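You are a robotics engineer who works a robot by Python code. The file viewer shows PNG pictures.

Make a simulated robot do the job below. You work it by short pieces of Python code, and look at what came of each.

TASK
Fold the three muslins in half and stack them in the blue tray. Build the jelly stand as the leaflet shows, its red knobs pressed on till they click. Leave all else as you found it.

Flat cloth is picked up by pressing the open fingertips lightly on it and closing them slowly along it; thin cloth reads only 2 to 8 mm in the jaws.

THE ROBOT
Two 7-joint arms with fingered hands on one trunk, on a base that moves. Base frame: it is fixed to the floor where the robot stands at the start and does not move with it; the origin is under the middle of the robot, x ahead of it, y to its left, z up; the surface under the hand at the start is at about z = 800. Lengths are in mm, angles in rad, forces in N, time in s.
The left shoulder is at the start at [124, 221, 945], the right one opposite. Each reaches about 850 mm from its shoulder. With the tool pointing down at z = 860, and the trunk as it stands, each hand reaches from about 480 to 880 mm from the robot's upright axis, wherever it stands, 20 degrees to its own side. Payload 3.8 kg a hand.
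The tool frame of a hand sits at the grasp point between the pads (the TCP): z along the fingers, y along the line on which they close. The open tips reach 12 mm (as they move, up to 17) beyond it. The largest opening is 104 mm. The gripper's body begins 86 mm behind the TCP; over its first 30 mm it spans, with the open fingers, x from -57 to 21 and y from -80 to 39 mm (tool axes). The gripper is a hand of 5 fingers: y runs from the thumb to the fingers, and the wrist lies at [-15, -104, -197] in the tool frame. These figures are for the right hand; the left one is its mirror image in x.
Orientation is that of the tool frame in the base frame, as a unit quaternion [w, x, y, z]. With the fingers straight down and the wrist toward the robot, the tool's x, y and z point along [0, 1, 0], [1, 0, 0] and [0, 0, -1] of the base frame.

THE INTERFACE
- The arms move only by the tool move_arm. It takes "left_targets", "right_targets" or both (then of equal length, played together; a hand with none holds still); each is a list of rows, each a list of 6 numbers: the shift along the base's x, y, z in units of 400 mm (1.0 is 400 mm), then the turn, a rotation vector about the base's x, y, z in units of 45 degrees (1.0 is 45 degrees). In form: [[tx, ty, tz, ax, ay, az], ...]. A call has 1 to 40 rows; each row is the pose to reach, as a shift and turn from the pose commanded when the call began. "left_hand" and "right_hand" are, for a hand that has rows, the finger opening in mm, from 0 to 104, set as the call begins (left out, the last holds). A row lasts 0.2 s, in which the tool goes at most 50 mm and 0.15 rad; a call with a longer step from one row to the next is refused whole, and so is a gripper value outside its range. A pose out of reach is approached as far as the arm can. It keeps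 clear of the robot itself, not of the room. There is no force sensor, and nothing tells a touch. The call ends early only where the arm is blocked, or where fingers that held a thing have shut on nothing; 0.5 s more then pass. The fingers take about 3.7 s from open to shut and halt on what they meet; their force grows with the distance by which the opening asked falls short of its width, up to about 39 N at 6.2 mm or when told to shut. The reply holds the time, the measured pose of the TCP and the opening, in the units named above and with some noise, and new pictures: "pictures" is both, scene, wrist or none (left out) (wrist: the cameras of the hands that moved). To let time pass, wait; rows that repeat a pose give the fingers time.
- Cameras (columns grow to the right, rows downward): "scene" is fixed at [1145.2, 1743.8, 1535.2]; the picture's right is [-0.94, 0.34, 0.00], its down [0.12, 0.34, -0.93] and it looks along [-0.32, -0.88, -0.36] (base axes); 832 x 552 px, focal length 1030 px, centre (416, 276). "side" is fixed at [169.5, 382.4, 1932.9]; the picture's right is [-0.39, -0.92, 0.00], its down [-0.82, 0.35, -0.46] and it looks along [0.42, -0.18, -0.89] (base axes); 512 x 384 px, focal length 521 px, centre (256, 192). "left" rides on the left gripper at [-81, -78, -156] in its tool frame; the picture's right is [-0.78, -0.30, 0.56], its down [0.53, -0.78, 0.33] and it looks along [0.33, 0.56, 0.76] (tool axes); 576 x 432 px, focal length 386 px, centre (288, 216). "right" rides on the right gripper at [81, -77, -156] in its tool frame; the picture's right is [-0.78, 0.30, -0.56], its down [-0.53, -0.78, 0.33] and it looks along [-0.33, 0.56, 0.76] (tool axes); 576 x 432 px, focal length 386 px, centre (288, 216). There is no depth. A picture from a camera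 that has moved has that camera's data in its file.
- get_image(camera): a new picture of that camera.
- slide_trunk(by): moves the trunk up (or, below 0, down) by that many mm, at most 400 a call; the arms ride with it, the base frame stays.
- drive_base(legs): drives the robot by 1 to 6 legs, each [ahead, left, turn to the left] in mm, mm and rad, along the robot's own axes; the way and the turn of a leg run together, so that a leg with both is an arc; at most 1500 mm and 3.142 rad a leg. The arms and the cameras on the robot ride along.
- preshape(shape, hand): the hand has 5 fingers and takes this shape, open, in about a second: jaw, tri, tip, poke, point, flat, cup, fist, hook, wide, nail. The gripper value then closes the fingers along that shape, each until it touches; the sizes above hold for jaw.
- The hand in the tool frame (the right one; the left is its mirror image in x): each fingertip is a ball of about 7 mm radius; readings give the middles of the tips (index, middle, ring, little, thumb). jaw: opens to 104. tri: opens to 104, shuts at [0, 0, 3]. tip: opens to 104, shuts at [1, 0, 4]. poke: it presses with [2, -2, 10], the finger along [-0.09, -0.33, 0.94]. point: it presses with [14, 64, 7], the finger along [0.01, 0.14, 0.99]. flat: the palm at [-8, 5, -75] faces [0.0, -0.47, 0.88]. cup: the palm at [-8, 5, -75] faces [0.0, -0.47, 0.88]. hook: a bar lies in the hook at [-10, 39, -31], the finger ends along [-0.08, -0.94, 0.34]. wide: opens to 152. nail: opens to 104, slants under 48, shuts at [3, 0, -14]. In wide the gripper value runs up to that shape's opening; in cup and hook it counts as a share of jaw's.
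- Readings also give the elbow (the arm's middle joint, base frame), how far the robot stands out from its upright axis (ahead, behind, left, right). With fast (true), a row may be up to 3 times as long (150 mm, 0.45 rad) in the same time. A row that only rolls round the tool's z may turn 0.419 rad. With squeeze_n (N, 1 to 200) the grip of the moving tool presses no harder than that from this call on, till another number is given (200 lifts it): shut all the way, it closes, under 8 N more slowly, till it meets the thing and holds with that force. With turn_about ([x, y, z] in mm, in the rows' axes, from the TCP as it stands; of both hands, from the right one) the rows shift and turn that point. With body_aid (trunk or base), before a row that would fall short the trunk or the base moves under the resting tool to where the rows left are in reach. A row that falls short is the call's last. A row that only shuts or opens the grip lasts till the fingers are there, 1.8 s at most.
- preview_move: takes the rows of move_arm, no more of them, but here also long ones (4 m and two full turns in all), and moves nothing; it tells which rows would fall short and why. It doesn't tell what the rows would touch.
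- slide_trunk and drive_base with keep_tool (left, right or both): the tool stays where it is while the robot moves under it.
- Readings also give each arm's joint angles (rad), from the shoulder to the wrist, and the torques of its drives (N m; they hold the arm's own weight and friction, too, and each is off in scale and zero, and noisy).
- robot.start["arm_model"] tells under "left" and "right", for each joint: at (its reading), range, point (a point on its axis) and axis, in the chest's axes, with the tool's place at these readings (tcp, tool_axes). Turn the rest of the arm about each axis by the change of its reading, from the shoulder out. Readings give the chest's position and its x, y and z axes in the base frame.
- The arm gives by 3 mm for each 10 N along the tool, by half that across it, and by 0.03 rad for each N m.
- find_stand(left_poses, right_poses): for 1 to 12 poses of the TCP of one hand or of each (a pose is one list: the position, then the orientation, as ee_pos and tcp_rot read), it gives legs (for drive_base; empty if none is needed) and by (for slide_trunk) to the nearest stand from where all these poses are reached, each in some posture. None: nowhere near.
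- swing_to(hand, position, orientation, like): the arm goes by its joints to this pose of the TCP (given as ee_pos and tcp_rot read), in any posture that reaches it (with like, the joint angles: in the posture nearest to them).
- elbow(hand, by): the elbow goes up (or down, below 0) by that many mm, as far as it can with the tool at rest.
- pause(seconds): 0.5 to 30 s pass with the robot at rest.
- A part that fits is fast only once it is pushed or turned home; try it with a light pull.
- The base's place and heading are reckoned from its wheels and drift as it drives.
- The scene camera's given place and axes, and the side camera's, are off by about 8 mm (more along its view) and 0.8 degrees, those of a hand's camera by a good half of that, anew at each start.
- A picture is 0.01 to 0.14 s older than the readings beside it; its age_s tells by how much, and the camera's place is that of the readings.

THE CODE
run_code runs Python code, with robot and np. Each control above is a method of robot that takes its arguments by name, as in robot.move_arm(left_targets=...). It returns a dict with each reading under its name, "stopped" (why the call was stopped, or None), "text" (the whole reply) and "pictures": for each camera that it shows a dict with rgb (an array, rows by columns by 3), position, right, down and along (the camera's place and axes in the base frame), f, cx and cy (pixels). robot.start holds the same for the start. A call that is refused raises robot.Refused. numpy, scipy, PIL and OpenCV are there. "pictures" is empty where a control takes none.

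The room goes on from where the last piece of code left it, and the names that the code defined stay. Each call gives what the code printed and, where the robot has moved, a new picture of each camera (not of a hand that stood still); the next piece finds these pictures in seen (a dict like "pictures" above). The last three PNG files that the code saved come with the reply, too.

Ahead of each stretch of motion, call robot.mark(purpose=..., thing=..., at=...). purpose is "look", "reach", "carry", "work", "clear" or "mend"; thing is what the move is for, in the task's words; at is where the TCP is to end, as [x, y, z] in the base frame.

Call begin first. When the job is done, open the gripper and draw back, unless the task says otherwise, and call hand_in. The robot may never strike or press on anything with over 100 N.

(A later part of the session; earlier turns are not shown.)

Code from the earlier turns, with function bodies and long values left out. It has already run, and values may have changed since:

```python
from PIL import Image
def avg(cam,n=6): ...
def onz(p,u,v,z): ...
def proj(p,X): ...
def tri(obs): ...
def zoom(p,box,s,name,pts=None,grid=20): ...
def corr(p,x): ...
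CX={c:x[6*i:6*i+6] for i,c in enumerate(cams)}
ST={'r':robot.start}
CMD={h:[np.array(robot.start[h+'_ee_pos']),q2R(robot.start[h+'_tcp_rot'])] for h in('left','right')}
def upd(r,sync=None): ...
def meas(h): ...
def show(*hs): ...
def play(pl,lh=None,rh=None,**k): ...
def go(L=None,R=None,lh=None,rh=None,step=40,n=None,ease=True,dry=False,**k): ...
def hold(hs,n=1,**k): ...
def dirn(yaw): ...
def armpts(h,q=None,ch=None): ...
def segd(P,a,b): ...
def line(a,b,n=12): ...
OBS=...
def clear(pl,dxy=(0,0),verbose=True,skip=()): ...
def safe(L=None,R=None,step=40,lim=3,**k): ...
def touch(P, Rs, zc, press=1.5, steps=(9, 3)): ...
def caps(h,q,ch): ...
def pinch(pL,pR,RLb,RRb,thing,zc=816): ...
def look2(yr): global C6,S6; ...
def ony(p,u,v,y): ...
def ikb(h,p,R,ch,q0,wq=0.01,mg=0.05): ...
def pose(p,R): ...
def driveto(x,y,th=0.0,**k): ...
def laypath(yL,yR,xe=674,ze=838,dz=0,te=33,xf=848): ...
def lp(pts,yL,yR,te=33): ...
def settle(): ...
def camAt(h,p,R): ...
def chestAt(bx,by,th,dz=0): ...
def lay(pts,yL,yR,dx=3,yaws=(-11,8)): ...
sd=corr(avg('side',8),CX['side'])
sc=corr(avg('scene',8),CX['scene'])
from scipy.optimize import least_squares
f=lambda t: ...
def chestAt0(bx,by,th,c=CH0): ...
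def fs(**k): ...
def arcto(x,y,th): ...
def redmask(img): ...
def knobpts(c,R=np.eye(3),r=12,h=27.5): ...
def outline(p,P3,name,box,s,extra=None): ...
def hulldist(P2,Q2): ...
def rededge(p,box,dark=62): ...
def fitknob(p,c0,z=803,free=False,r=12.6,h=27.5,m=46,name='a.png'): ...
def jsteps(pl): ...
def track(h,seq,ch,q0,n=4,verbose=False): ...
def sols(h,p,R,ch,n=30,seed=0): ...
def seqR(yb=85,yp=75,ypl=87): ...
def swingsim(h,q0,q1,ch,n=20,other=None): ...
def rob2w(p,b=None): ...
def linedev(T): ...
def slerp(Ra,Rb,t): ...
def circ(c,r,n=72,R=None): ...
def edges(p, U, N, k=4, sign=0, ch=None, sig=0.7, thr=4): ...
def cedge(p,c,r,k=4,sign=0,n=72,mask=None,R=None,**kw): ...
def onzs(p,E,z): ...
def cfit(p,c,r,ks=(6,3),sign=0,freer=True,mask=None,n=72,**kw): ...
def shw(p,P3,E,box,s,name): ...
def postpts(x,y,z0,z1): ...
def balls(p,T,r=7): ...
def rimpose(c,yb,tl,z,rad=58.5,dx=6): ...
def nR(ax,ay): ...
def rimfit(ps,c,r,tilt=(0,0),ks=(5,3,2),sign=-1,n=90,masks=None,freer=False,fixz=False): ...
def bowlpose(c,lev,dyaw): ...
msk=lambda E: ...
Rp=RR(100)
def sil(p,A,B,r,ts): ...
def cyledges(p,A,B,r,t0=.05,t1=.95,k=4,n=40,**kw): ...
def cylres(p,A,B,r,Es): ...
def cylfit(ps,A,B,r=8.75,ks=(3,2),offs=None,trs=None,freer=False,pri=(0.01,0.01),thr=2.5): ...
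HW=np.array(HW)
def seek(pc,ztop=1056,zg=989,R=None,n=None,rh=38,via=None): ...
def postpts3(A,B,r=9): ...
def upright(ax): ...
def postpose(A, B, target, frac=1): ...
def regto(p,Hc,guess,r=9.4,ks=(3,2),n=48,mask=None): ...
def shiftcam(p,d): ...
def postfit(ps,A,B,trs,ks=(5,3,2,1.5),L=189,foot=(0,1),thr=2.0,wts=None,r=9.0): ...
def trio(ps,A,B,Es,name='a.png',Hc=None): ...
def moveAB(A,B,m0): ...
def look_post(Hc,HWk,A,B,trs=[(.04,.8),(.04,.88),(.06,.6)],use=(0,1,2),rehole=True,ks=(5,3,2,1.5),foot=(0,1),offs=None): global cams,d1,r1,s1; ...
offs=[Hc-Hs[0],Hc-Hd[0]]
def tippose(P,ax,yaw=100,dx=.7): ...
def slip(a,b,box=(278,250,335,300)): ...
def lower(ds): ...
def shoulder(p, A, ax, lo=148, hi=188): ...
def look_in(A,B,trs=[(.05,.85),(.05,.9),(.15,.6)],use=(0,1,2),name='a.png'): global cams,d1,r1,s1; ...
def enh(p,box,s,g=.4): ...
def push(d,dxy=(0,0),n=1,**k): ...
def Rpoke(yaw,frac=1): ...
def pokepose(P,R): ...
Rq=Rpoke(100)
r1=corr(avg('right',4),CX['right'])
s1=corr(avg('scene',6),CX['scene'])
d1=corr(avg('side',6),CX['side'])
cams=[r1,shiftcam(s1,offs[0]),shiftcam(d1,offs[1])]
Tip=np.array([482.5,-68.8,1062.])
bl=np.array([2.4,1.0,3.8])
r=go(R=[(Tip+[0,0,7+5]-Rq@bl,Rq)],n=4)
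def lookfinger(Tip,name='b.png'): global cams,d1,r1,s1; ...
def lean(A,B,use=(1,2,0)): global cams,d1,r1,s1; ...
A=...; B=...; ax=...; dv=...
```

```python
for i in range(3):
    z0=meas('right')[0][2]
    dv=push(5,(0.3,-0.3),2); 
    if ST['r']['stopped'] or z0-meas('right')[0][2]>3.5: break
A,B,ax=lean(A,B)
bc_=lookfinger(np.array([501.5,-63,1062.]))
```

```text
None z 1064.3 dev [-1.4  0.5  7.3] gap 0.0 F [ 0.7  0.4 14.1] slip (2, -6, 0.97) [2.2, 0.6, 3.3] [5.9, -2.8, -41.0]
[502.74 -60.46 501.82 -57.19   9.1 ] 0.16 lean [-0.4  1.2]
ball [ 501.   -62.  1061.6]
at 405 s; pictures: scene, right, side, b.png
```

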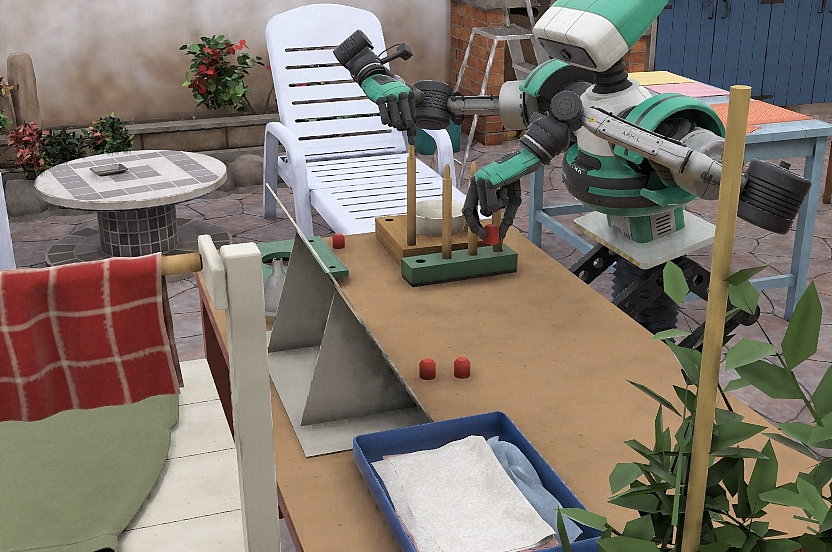

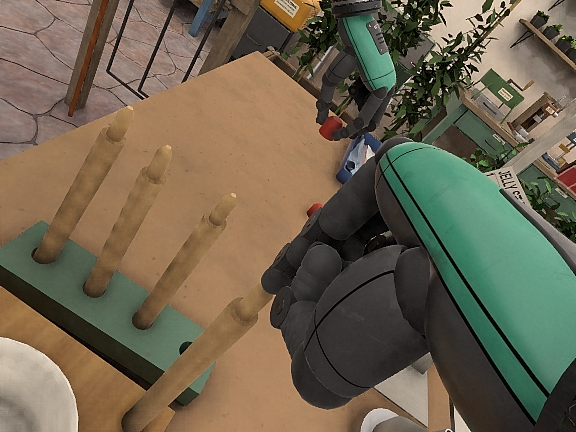

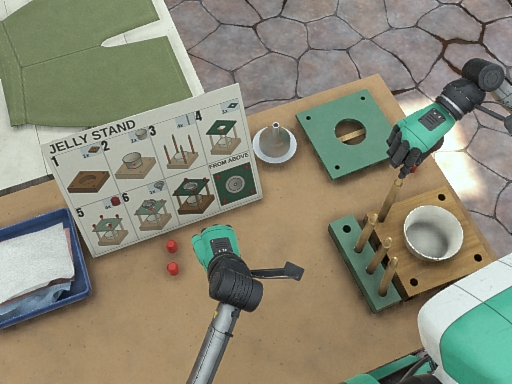

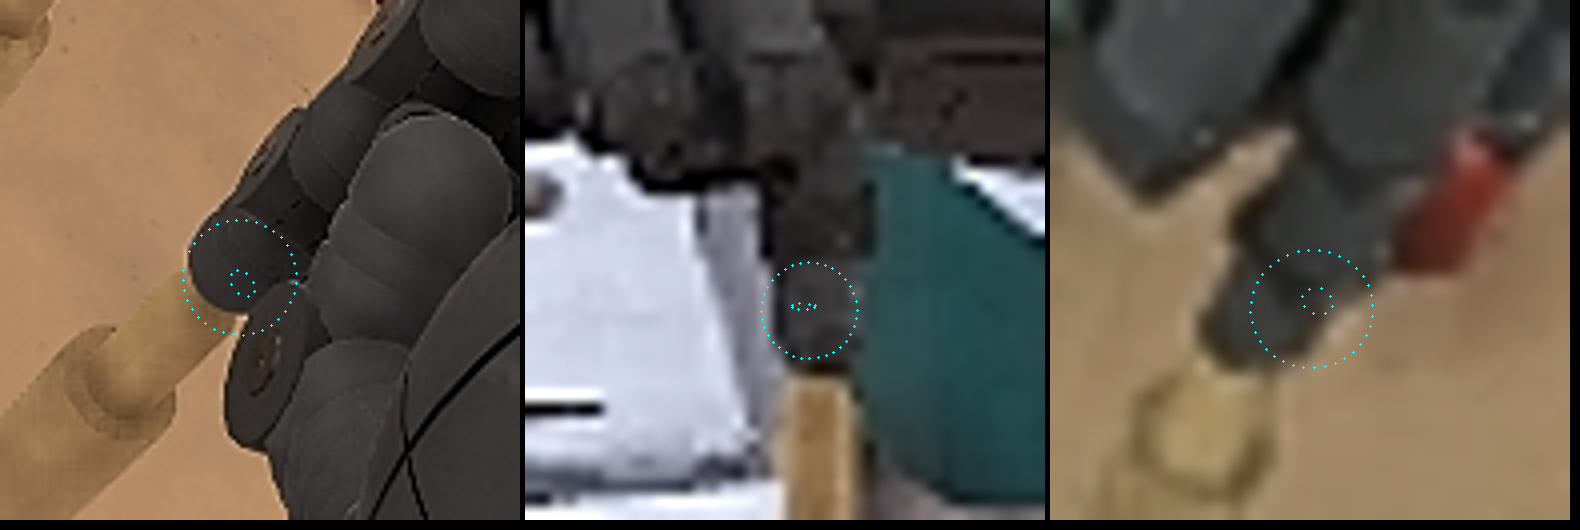

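```python
dv=push(14,(0.6,-2.5),4)
A,B,ax=lean(A,B)
if dv[2]>4 and dv[2]<13:
    dv=push(14,tuple(-0.6*200*ax[:2]),4); A,B,ax=lean(A,B)
bc_=lookfinger(np.array([501.5,-63,1031.]))
```

```text
None z 1050.4 dev [-1.  -0.6  7.4] gap 0.0 F [ 0.7 -0.3 14.4] slip (-1, 1, 0.95) [3.2, -1.9, 2.9] [5.9, -2.8, -41.0]
[502.83 -61.2  502.51 -63.64   9.1 ] 0.2 lean [-0.1 -0.9]
None z 1042.2 dev [-1.8  0.  13.2] gap 0.0 F [ 1.3  0.7 22.4] slip (0, 0, 0.97) [2.0, 0.4, 3.2] [5.9, -2.8, -41.0]
[502.76 -60.76 502.5  -59.3    9.1 ] 0.18 lean [-0.1  0.6]
ball [ 501.6  -63.2 1039.5]
at 407 s; pictures: scene, right, side, b.png
```

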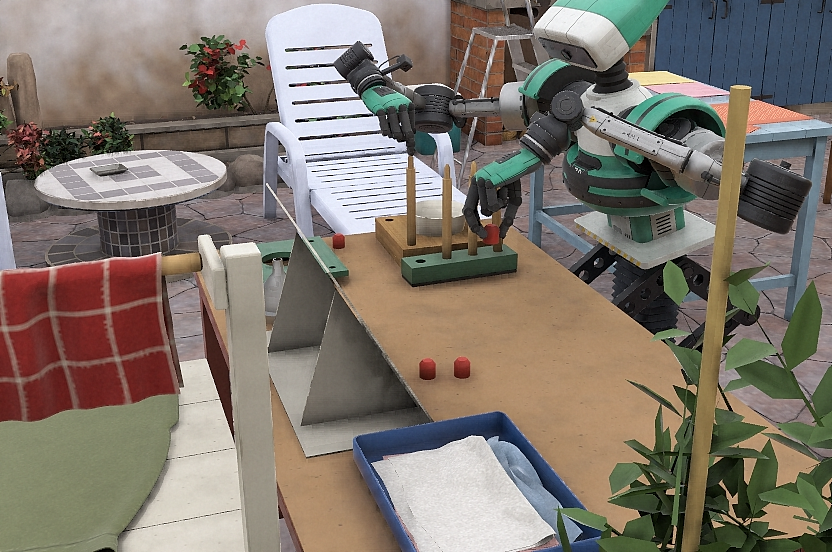

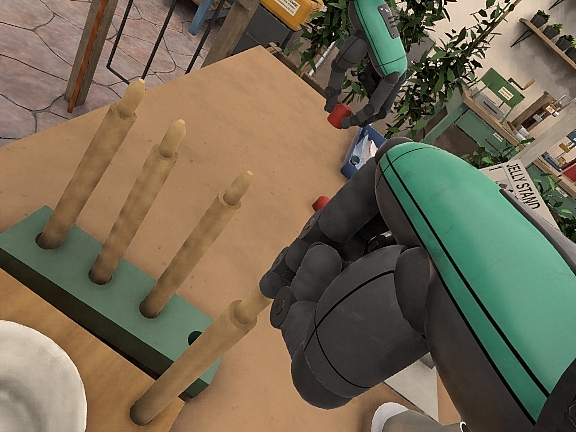

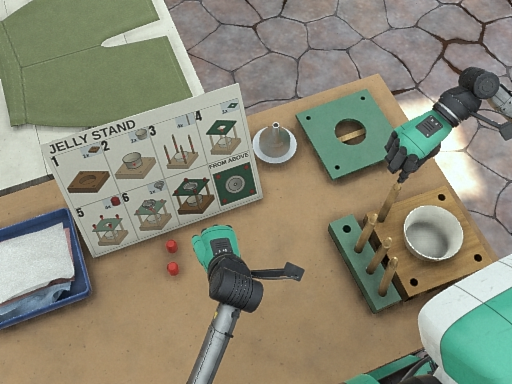

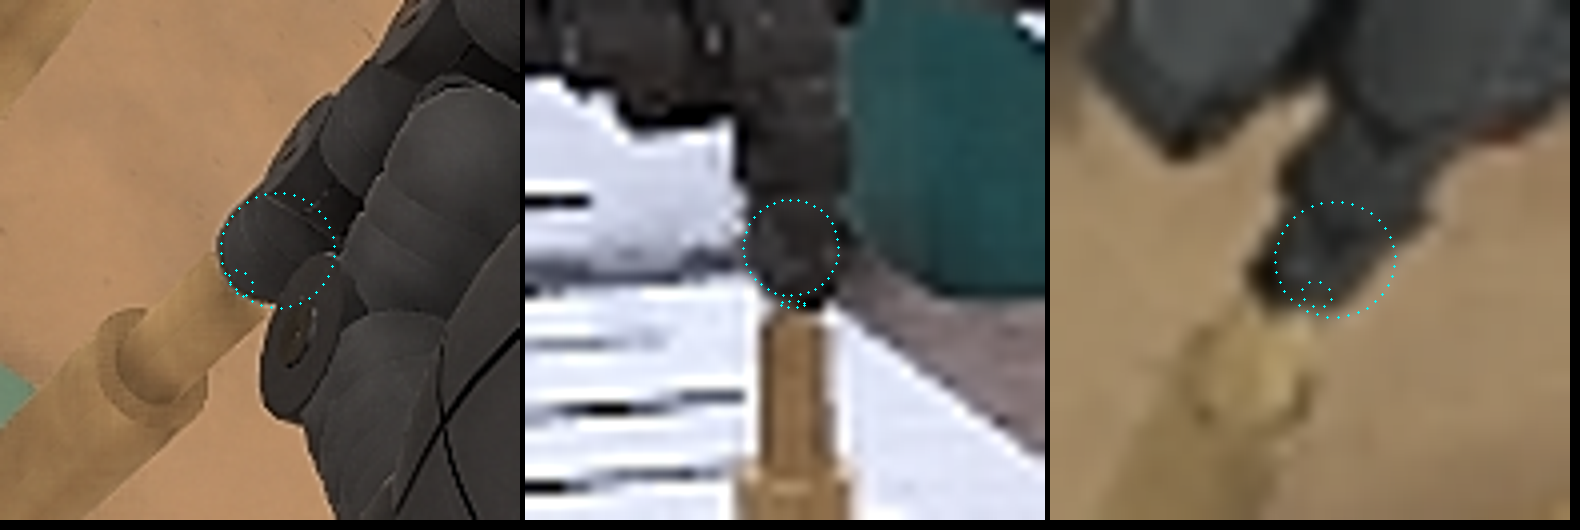

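```python
dv=push(6,(0.3,-1.2),2); A,B,ax=lean(A,B)
bc_=lookfinger(np.array([501.5,-63,1031.]))
```

```text
None z 1041.7 dev [-2.7  0.6 18.7] gap 0.0 F [ 2.   1.5 33.8] slip (0, -1, 0.96) [2.4, 0.5, 2.4] [5.9, -2.8, -41.0]
[502.79 -60.72 502.14 -58.95   9.1 ] 0.18 lean [-0.2  0.7]
ball [ 500.7  -64.  1039.8]
at 408 s; pictures: scene, side, b.png
```

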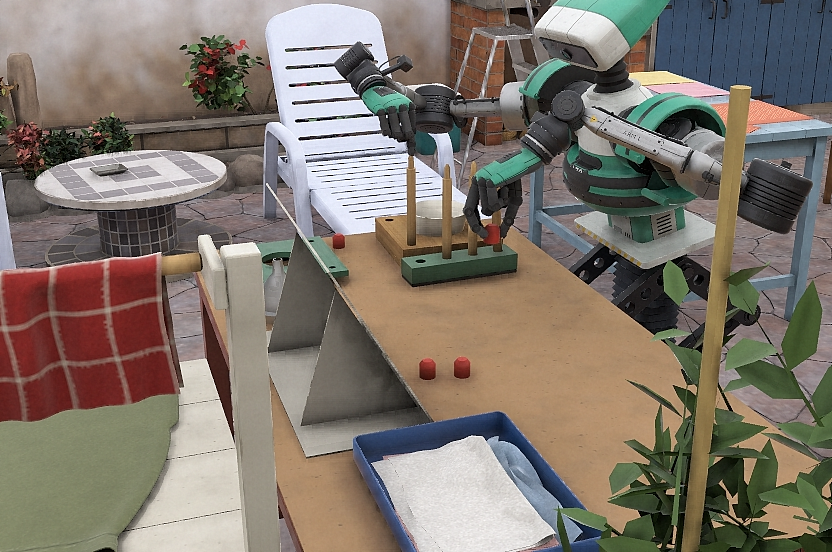

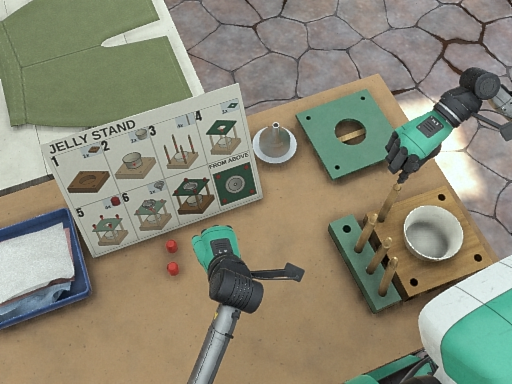

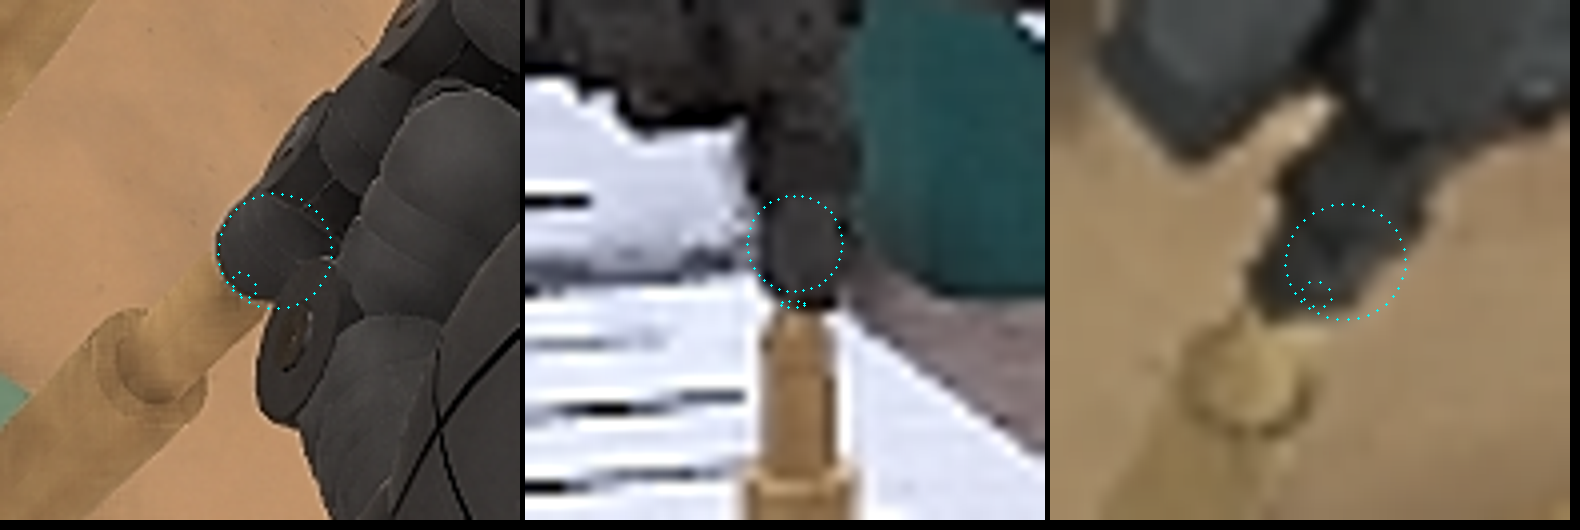

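```python
print(ST['r']['left_finger_gap'],ST['r']['left_fingertips'])
robot.mark(purpose='clear',thing='first post of the jelly stand',at=[485,-25,1075])
p0,Rc=CMD['right']
Rr=[(p0+[0,0,24],Rc),(p0+[-3,2,42],Rc),(np.array([478,-22,1078.]),Rp)]
if safe(R=Rr,step=30):
    r=go(R=Rr,step=30); print(r['stopped'])
    robot.mark(purpose='reach',thing='second post of the jelly stand',at=[459,20,1014.5])
    r=upd(robot.preshape(shape='tip',hand='right')); show('right')
r1=corr(avg('right',3),CX['right']); s1=corr(avg('scene',6),CX['scene']); d1=corr(avg('side',6),CX['side']); cams=[r1,shiftcam(s1,offs[0]),shiftcam(d1,offs[1])]; l1=avg('left',2)
zoom(s1,(395,140,515,200),9,'a.png',grid=10); zoom(d1,(360,170,420,270),9,'b.png',grid=10); zoom(l1,(220,200,380,360),5,'c.png')
```

```text
16.4 [[-9.1, 12.7, 4.6], [9.1, 12.8, 4.1], [25.1, -3.9, -66.6], [37.0, -6.1, -71.2], [0.5, -17.9, 2.7]]
clear {} ikerr {'right': np.float64(0.0)} {'right': array([ 1.82,  0.65, -1.  ,  1.71,  2.05, -1.6 , -0.52])}
None
right [ 477.6  -22.2 1078.4] ypr [100.2  -0.   -0.2] gap 91.1 dev [-0.4 -0.2  0.4] q [1.836, 0.658, -1.014, 1.728, 2.063, -1.587, -0.522] tq [12.86, 0.81, 6.88, -0.52, 0.36, 0.62, -0.21] elbow [364.0, -357.1, 1097.0]
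base [39.7, 20.1, 0.001] chest [77.9, 21.6, 1082.0] t 410.7
at 416 s; pictures: scene, right, side, a.png, b.png, c.png
```

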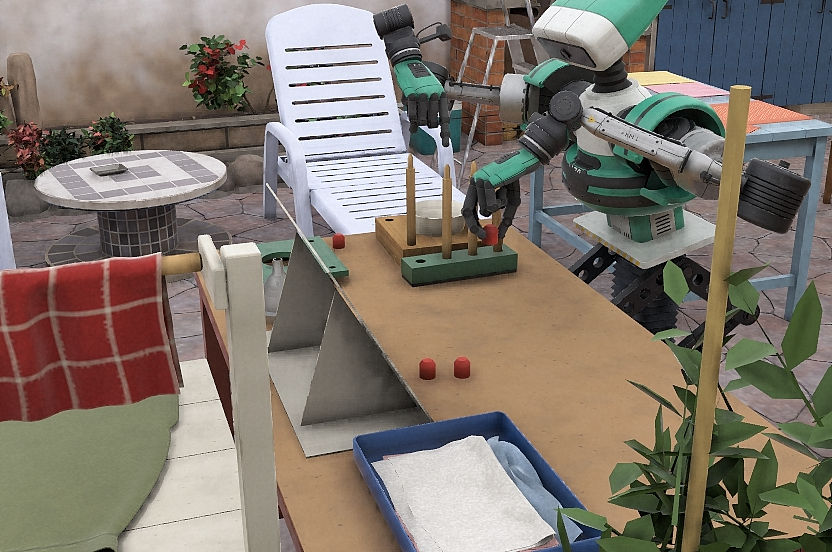

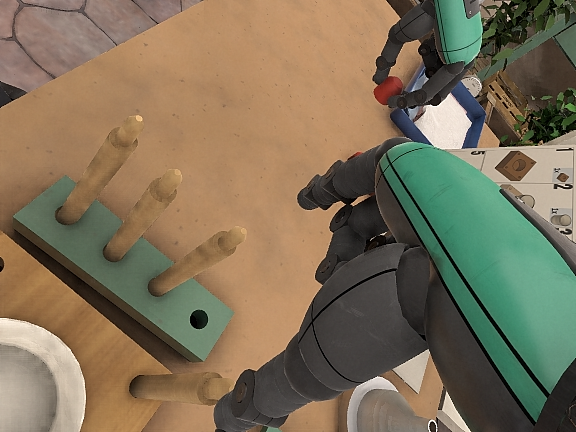

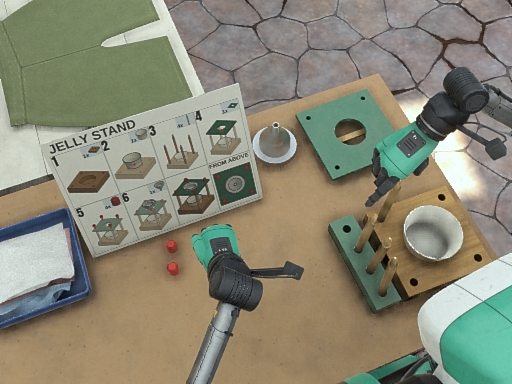

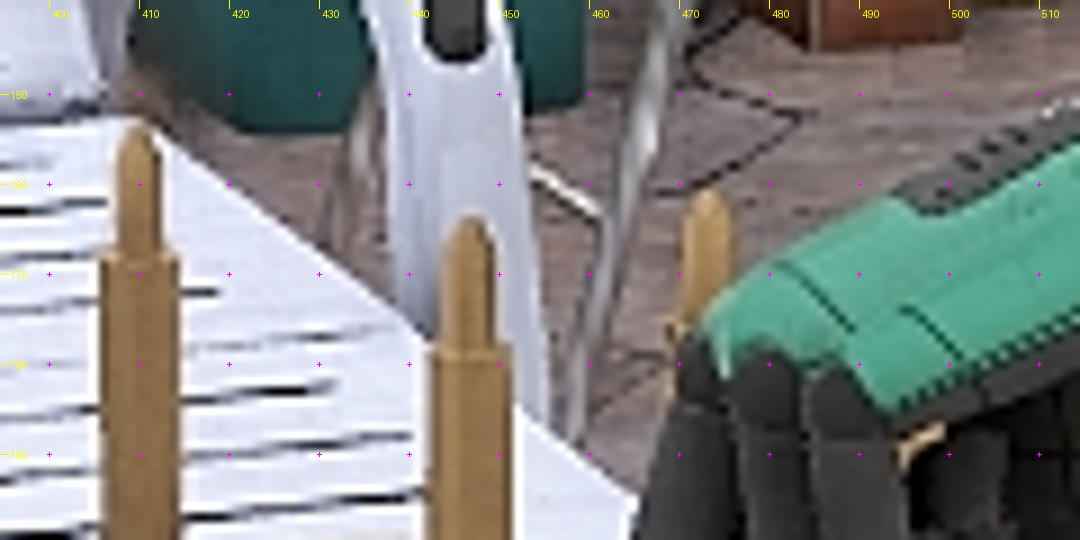

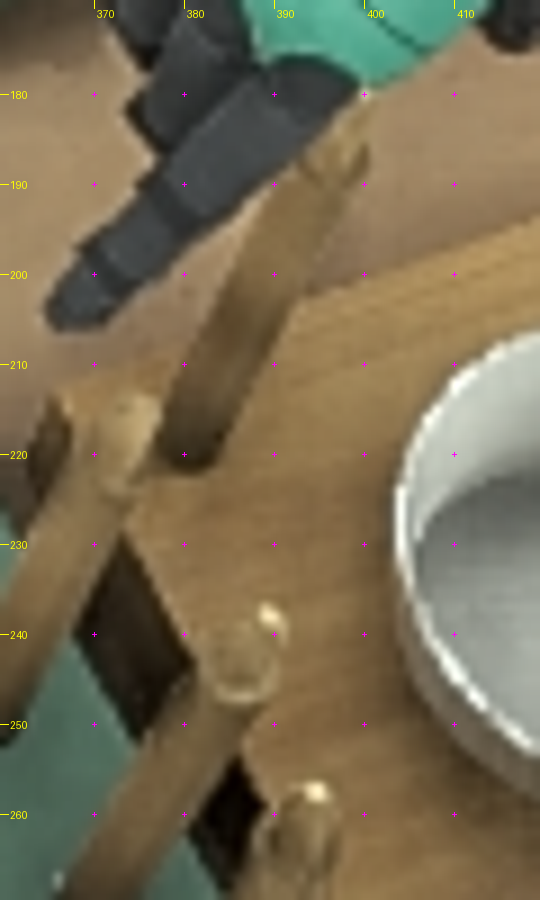

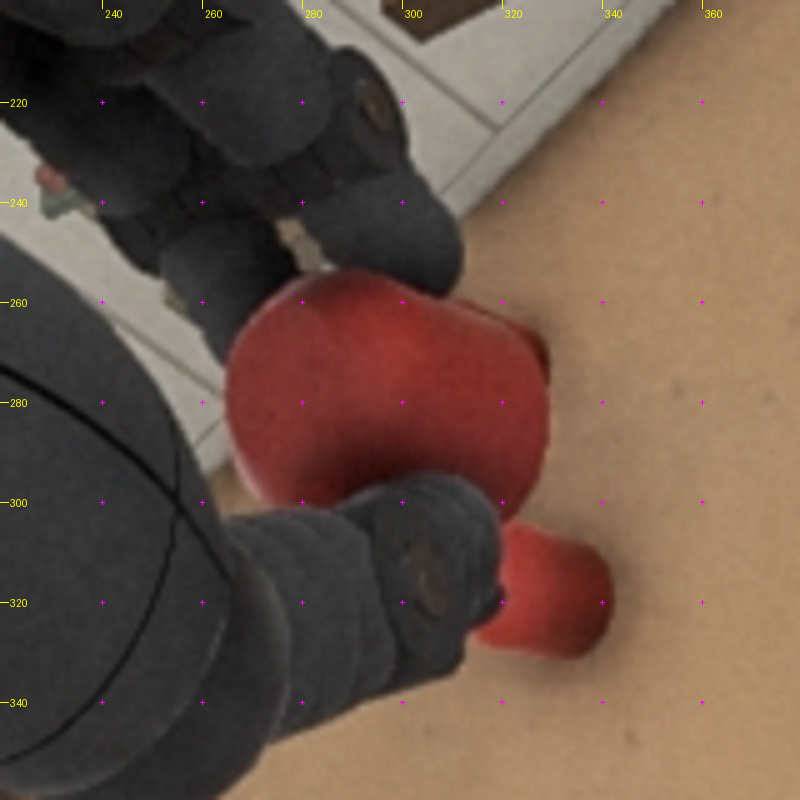

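```python
print('p1 tip',ony(cams[1],409.9,153.8,-59).round(1))
t2=tri([(cams[1],446.7,163.8),(cams[2],375.2,214.3)])[0]; t3=tri([(cams[1],473.2,160.9),(cams[2],389.4,237.8)])[0]; t4=tri([(shiftcam(sc,offs[0]),493.8,160.4),(cams[2],394.6,257.4)]); print(t2,t3,t4)
print([onz(r1,u,v,1029.7).round(1) for u,v in((243,231),(178,172),(139,118))])
OBS['posts']=(np.vstack([postpts(405,20,845,1027),postpts(360,25,845,1027),postpts(503,-60,850,1031)]),9)
pc=np.array([t2[0]-.7,20.3]); zg=1014.5
Rr=[(np.r_[pc+[3,-6],1062],Rp),(np.r_[pc,1040],Rp),(np.r_[pc,zg],Rp)]
if safe(R=Rr,step=20):
    r=go(R=Rr,n=13,rh=24); print(r['stopped'],r['right_fingertips']); show('right')
def lookpinch(P,name='b.png'):
    global r1,s1,d1,cams
    r1=corr(avg('right',2),CX['right']); s1=corr(avg('scene',5),CX['scene']); d1=corr(avg('side',3),CX['side']); cams=[r1,shiftcam(s1,offs[0]),shiftcam(d1,offs[1])]
    p0,R=meas('right'); T=np.array(ST['r']['right_fingertips'])@R.T+p0
    ims=[shw(c_,balls(c_,T[[0,4]])+[circ(P,1.8,8),circ(P-[0,0,26],9,24)],None,(*(proj(c_,P-[0,0,16])-w),*(proj(c_,P-[0,0,16])+w)),380/w,None) for c_,w in zip(cams[:2],(70,24))]
    im=Image.new('RGB',(1540,770)); [im.paste(a,(770*i,0)) for i,a in enumerate(ims)]; im.save(name)
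lookpinch(np.r_[t2[0],20,1029.7])
```

```text
p1 tip [ 503.4  -59.  1034.3]
[ 458.89629445   19.0230858  1030.10251988] [ 405.39873044   18.52399546 1030.1978381 ] (array([ 367.74274912,   29.11322512, 1029.94859139]), [array([-0.3, -0.1]), array([-0. ,  0.3])])
[array([ 456.8,   18.3, 1029.7]), array([ 403. ,   18.9, 1029.7]), array([ 365.2,   29.1, 1029.7])]
clear {('right', 'posts'): (76, 'palm_i', 5)} ikerr {'right': np.float64(0.0)} {'right': array([ 1.75,  0.64, -1.11,  1.87,  1.96, -1.42, -0.46])}
None [[0.5, 19.0, 4.1], [-8.8, -3.4, -47.6], [-24.8, -7.2, -56.4], [-36.0, -7.9, -61.0], [-0.3, -20.4, 2.4]]
right [ 458.    20.6 1014.3] ypr [ 1.002e+02  1.000e-01 -1.000e-01] gap 24.1 dev [-0.2  0.3 -0.2] q [1.751, 0.641, -1.096, 1.874, 1.962, -1.426, -0.456] tq [12.57, 0.92, 7.45, -0.37, 0.28, 0.71, -0.23] elbow [369.0, -351.9, 1071.0]
base [39.7, 20.1, 0.001] chest [78.6, 21.5, 1080.2] t 421.5
at 422 s; pictures: scene, right, side, b.png
```

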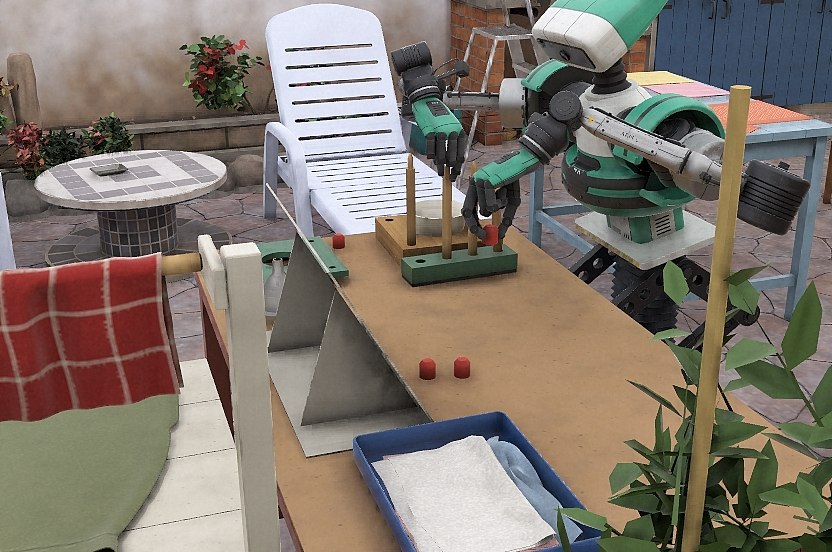

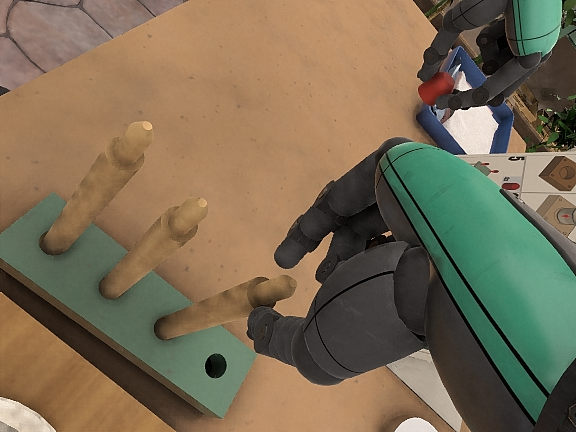

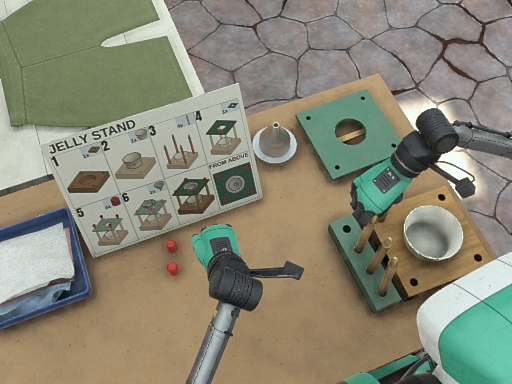

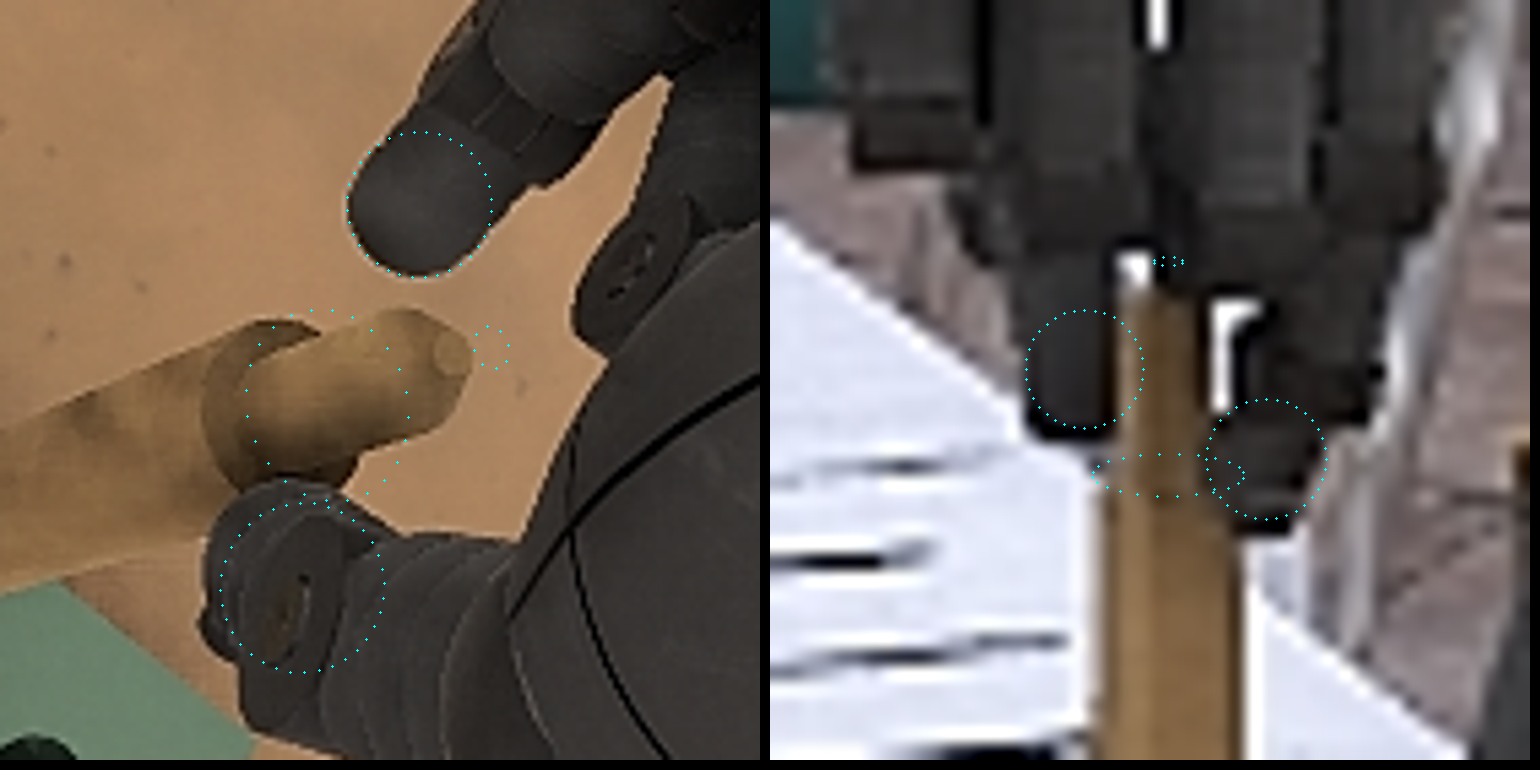

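```python
FO=np.array([2.5,2.6,0])   # the true fingers stand this far from the reckoned ones, in the hole-registered frame
pc=np.array([456.2,17.3]); zg=1014
r=play({'right':[(np.r_[pc,zg],Rp)]*2},rh=0,squeeze_n=8); 
if r['right_finger_gap']>12: r=hold(['right'],1,rh=0)
print(r['stopped'],r['right_finger_gap'],r['right_fingertips'])
lookpinch(np.r_[pc,1029.7])
```

```text
None 5.2 [[1.1, 11.2, 5.4], [-8.8, -3.4, -47.6], [-24.8, -7.2, -56.4], [-36.0, -7.9, -61.0], [0.3, -11.8, 2.4]]
at 422 s; pictures: scene, right, side, b.png
```

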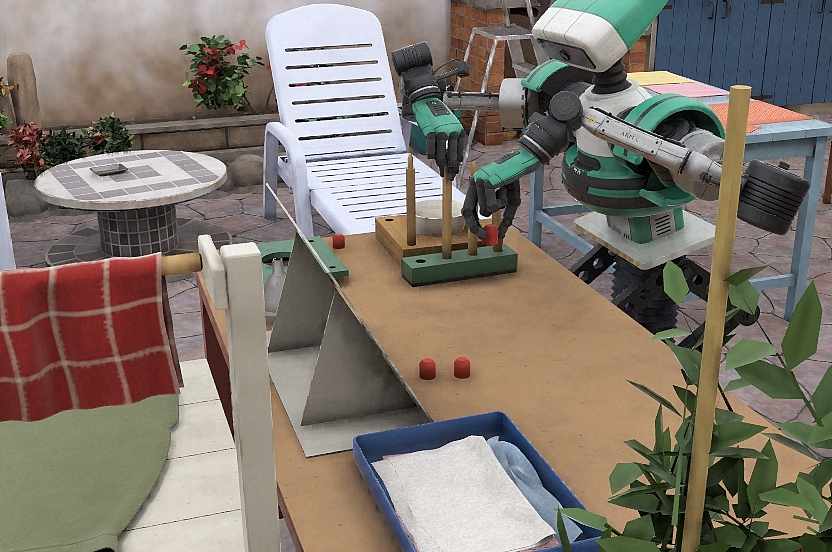

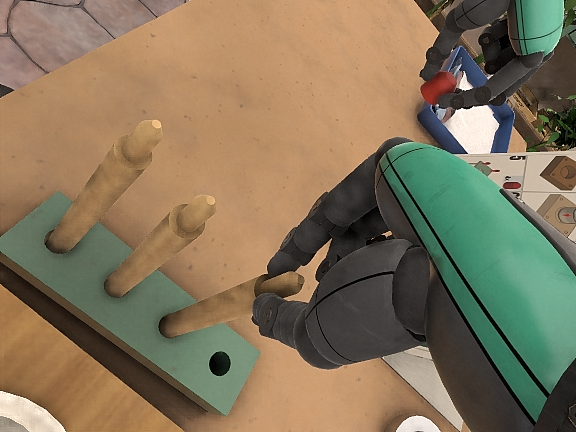

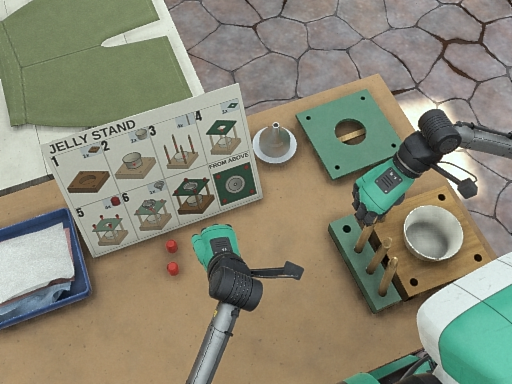

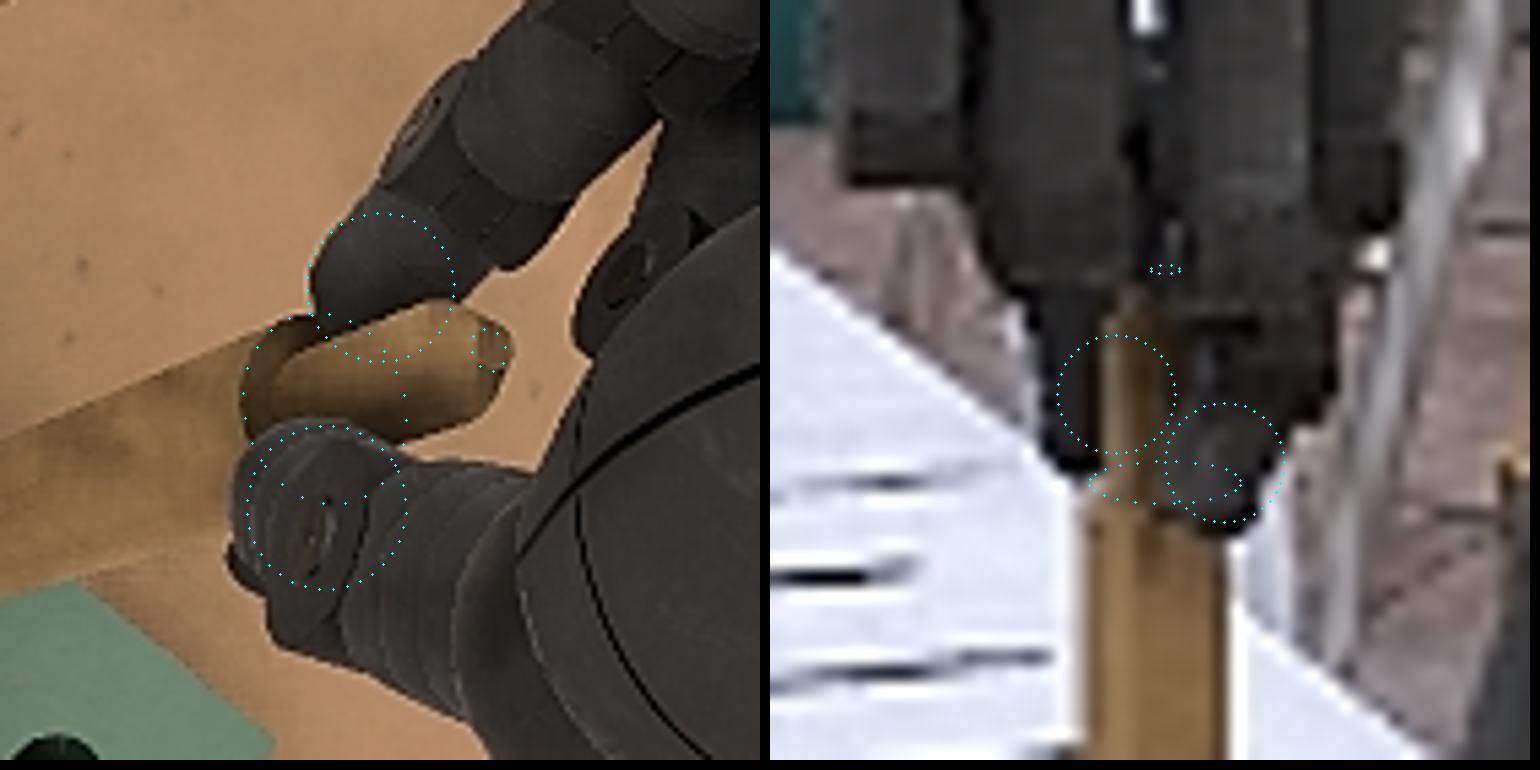

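```python
HRk=[h_+[-3.3,11.2,6.5] for h_ in HW]; print(HRk)
H2=HRk[1]
Rr=[(np.r_[pc,1050],Rp),(np.r_[pc+[1,-4],1095],Rp),(np.array([464,-70,1112.]),Rp),(np.array([484,-180,1108.]),Rp),(np.r_[H2[:2]-FO[:2]+[0,2],1088],Rp),(np.r_[H2[:2]-FO[:2],1064],Rp)]
robot.mark(purpose='carry',thing='second post of the jelly stand',at=list(Rr[-1][0]))
if safe(R=Rr,step=26):
    r=go(R=Rr,step=24); print(r['stopped'],r['right_finger_gap'],r['right_fingertips']); show('right')
    r1=corr(avg('right',4),CX['right']); s1=corr(avg('scene',5),CX['scene']); d1=corr(avg('side',5),CX['side'])
    zoom(r1,(110,190,370,400),4,'a.png'); zoom(s1,(360,100,430,240),6,'b.png'); zoom(d1,(410,120,512,220),7,'c.png')
```

```text
[array([502.8, -61. , 850.5]), array([ 495.4, -220.5,  850.5]), array([343.4, -53.3, 850.5]), array([ 335.5, -213. ,  850.5])]
clear {} ikerr {'right': np.float64(0.0)} {'right': array([ 1.82,  1.1 , -1.04,  1.64,  2.23, -1.79, -0.94])}
None 8.4 [[1.0, 9.9, 4.0], [-8.8, -2.6, -55.2], [-25.3, -5.2, -62.0], [-36.6, -7.5, -67.9], [0.3, -11.8, 2.4]]
right [ 492.7 -223.  1064.3] ypr [100.    0.1  -0. ] gap 8.4 dev [-0.2  0.1  0.3] q [1.7, 1.063, -0.876, 1.644, 2.178, -1.84, -0.908] tq [11.82, 1.11, 6.66, -0.29, 0.57, 0.32, -0.21] elbow [281.0, -442.9, 1074.9]
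base [39.7, 20.1, 0.001] chest [78.1, 21.6, 1081.4] t 426.2
at 426 s; pictures: scene, right, side, a.png, b.png, c.png
```

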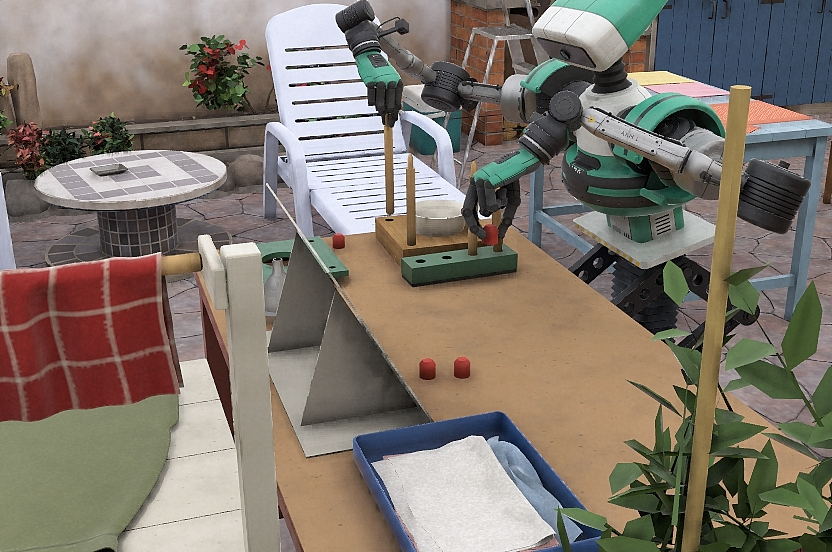

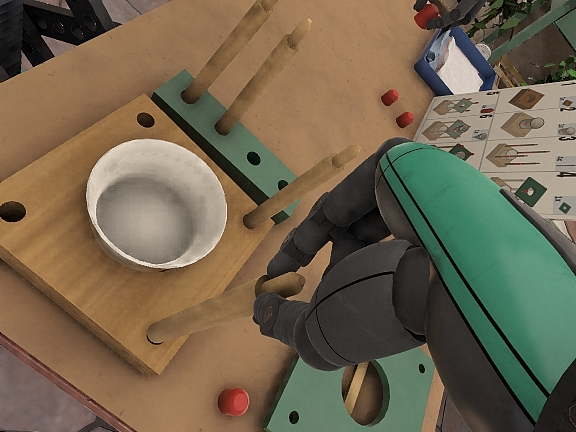

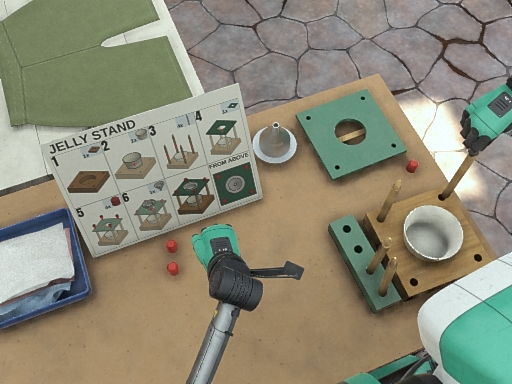

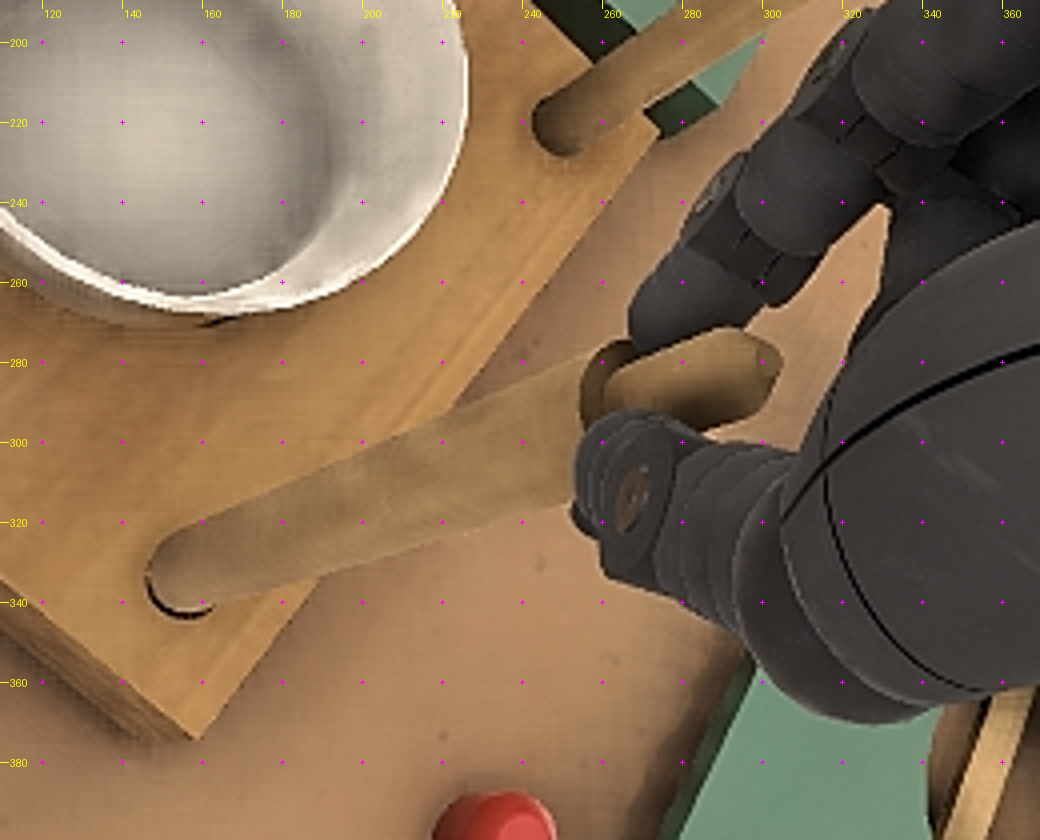

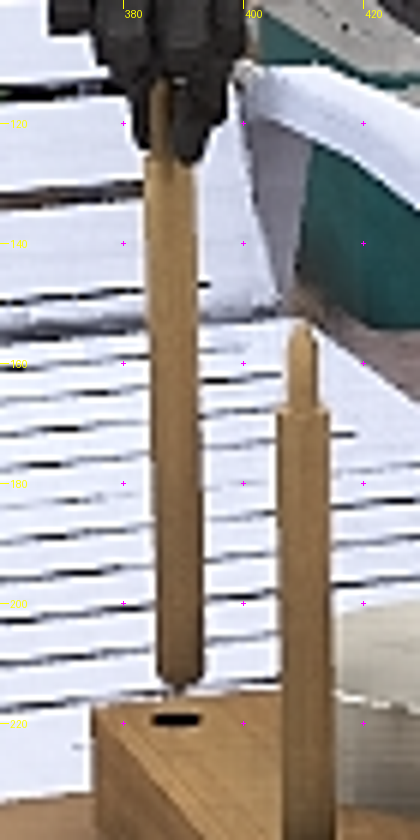

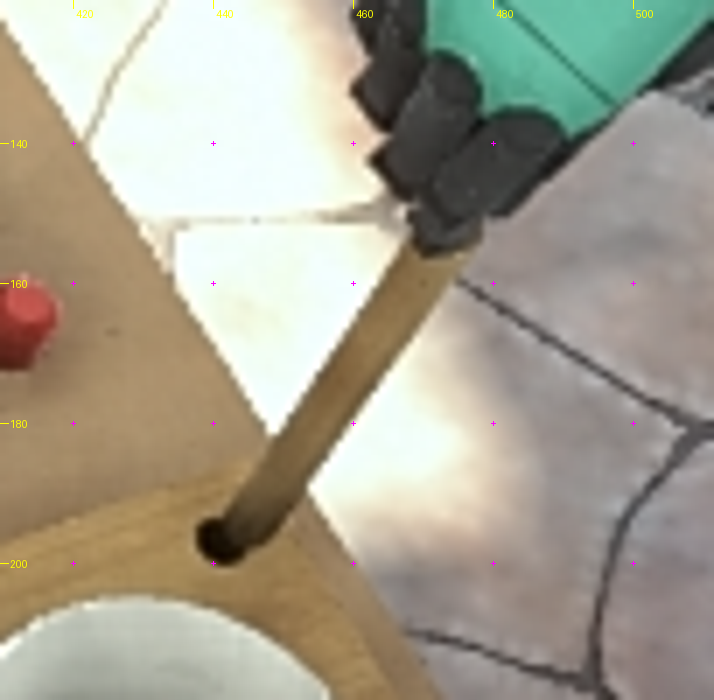

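```python
REG=[]
for k in range(4):
    a=regto(sc,None,HW[k],ks=(2,1.5)); b=regto(sd,None,HW[k],ks=(2,1.5)); REG.append((a[0],b[0])); print(k,a[0].round(1),round(a[1],1),b[0].round(1),round(b[1],1))
for k in (2,3): print(k,regto(r1,None,HRk[k],ks=(4,2)),HRk[k])
E=cedge(r1,HRk[1],9.4,3,1,120); E=E[(E[:,1]>335)&(E[:,0]<162)]; P=onzs(r1,E,850.5)[:,:2]
s=least_squares(lambda x:np.linalg.norm(P-x,axis=1)-9.35,HRk[1][:2],loss='cauchy',f_scale=.3); print(s.x,len(E),np.abs(s.fun).mean())
Hc=np.r_[s.x,850.5]; offs=[Hc-REG[1][0],Hc-REG[1][1]]
cams=[r1,shiftcam(s1,offs[0]),shiftcam(d1,offs[1])]
A0=tri([(r1,156.5,332),(cams[1],389.3,213),(cams[2],445.5,194)])[0]; B0=onz(r1,270,291,A0[2]+189); print(A0,B0)
A,B,info,Es=postfit(cams,A0,B0,[(.04,.8),(.04,.9),(.12,.85)],foot=(1,),ks=(3,2,1.5)); print((A-Hc).round(2),(B-A).round(1),info)
trio(cams,A,B,Es,Hc=Hc)
```

```text
0 [506.1 -72.9 844. ] 8.6 [506.2 -72.2 844. ] 8.4
1 [ 498.3 -233.7  844. ] 8.6 [ 498.7 -231.6  844. ] 8.6
2 [346.7 -64.4 844. ] 8.4 [346.6 -64.5 844. ] 8.6
3 [ 338.9 -224.5  844. ] 9.1 [ 338.8 -224.2  844. ] 8.7
2 (array([347.65940212, -52.25592854, 850.5       ]), np.float64(9.31027676904303), 0.1, 48) [343.4 -53.3 850.5]
3 (array([ 338.04897673, -211.88265047,  850.5       ]), np.float64(9.282814732600109), 0.09, 35) [ 335.5 -213.   850.5]
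[ 497.25616336 -221.40663471] 35 0.14027282669932362
[ 494.45475832 -224.88328311  864.71543765] [ 493.27101631 -222.96484829 1053.71543765]
[-3.67 -2.9  14.13] [  1.9   4.8 188.9] [(0.21, [38, 40]), (0.22, [40, 40]), (0.35, [40, 40])]
at 426 s; pictures: a.png
```

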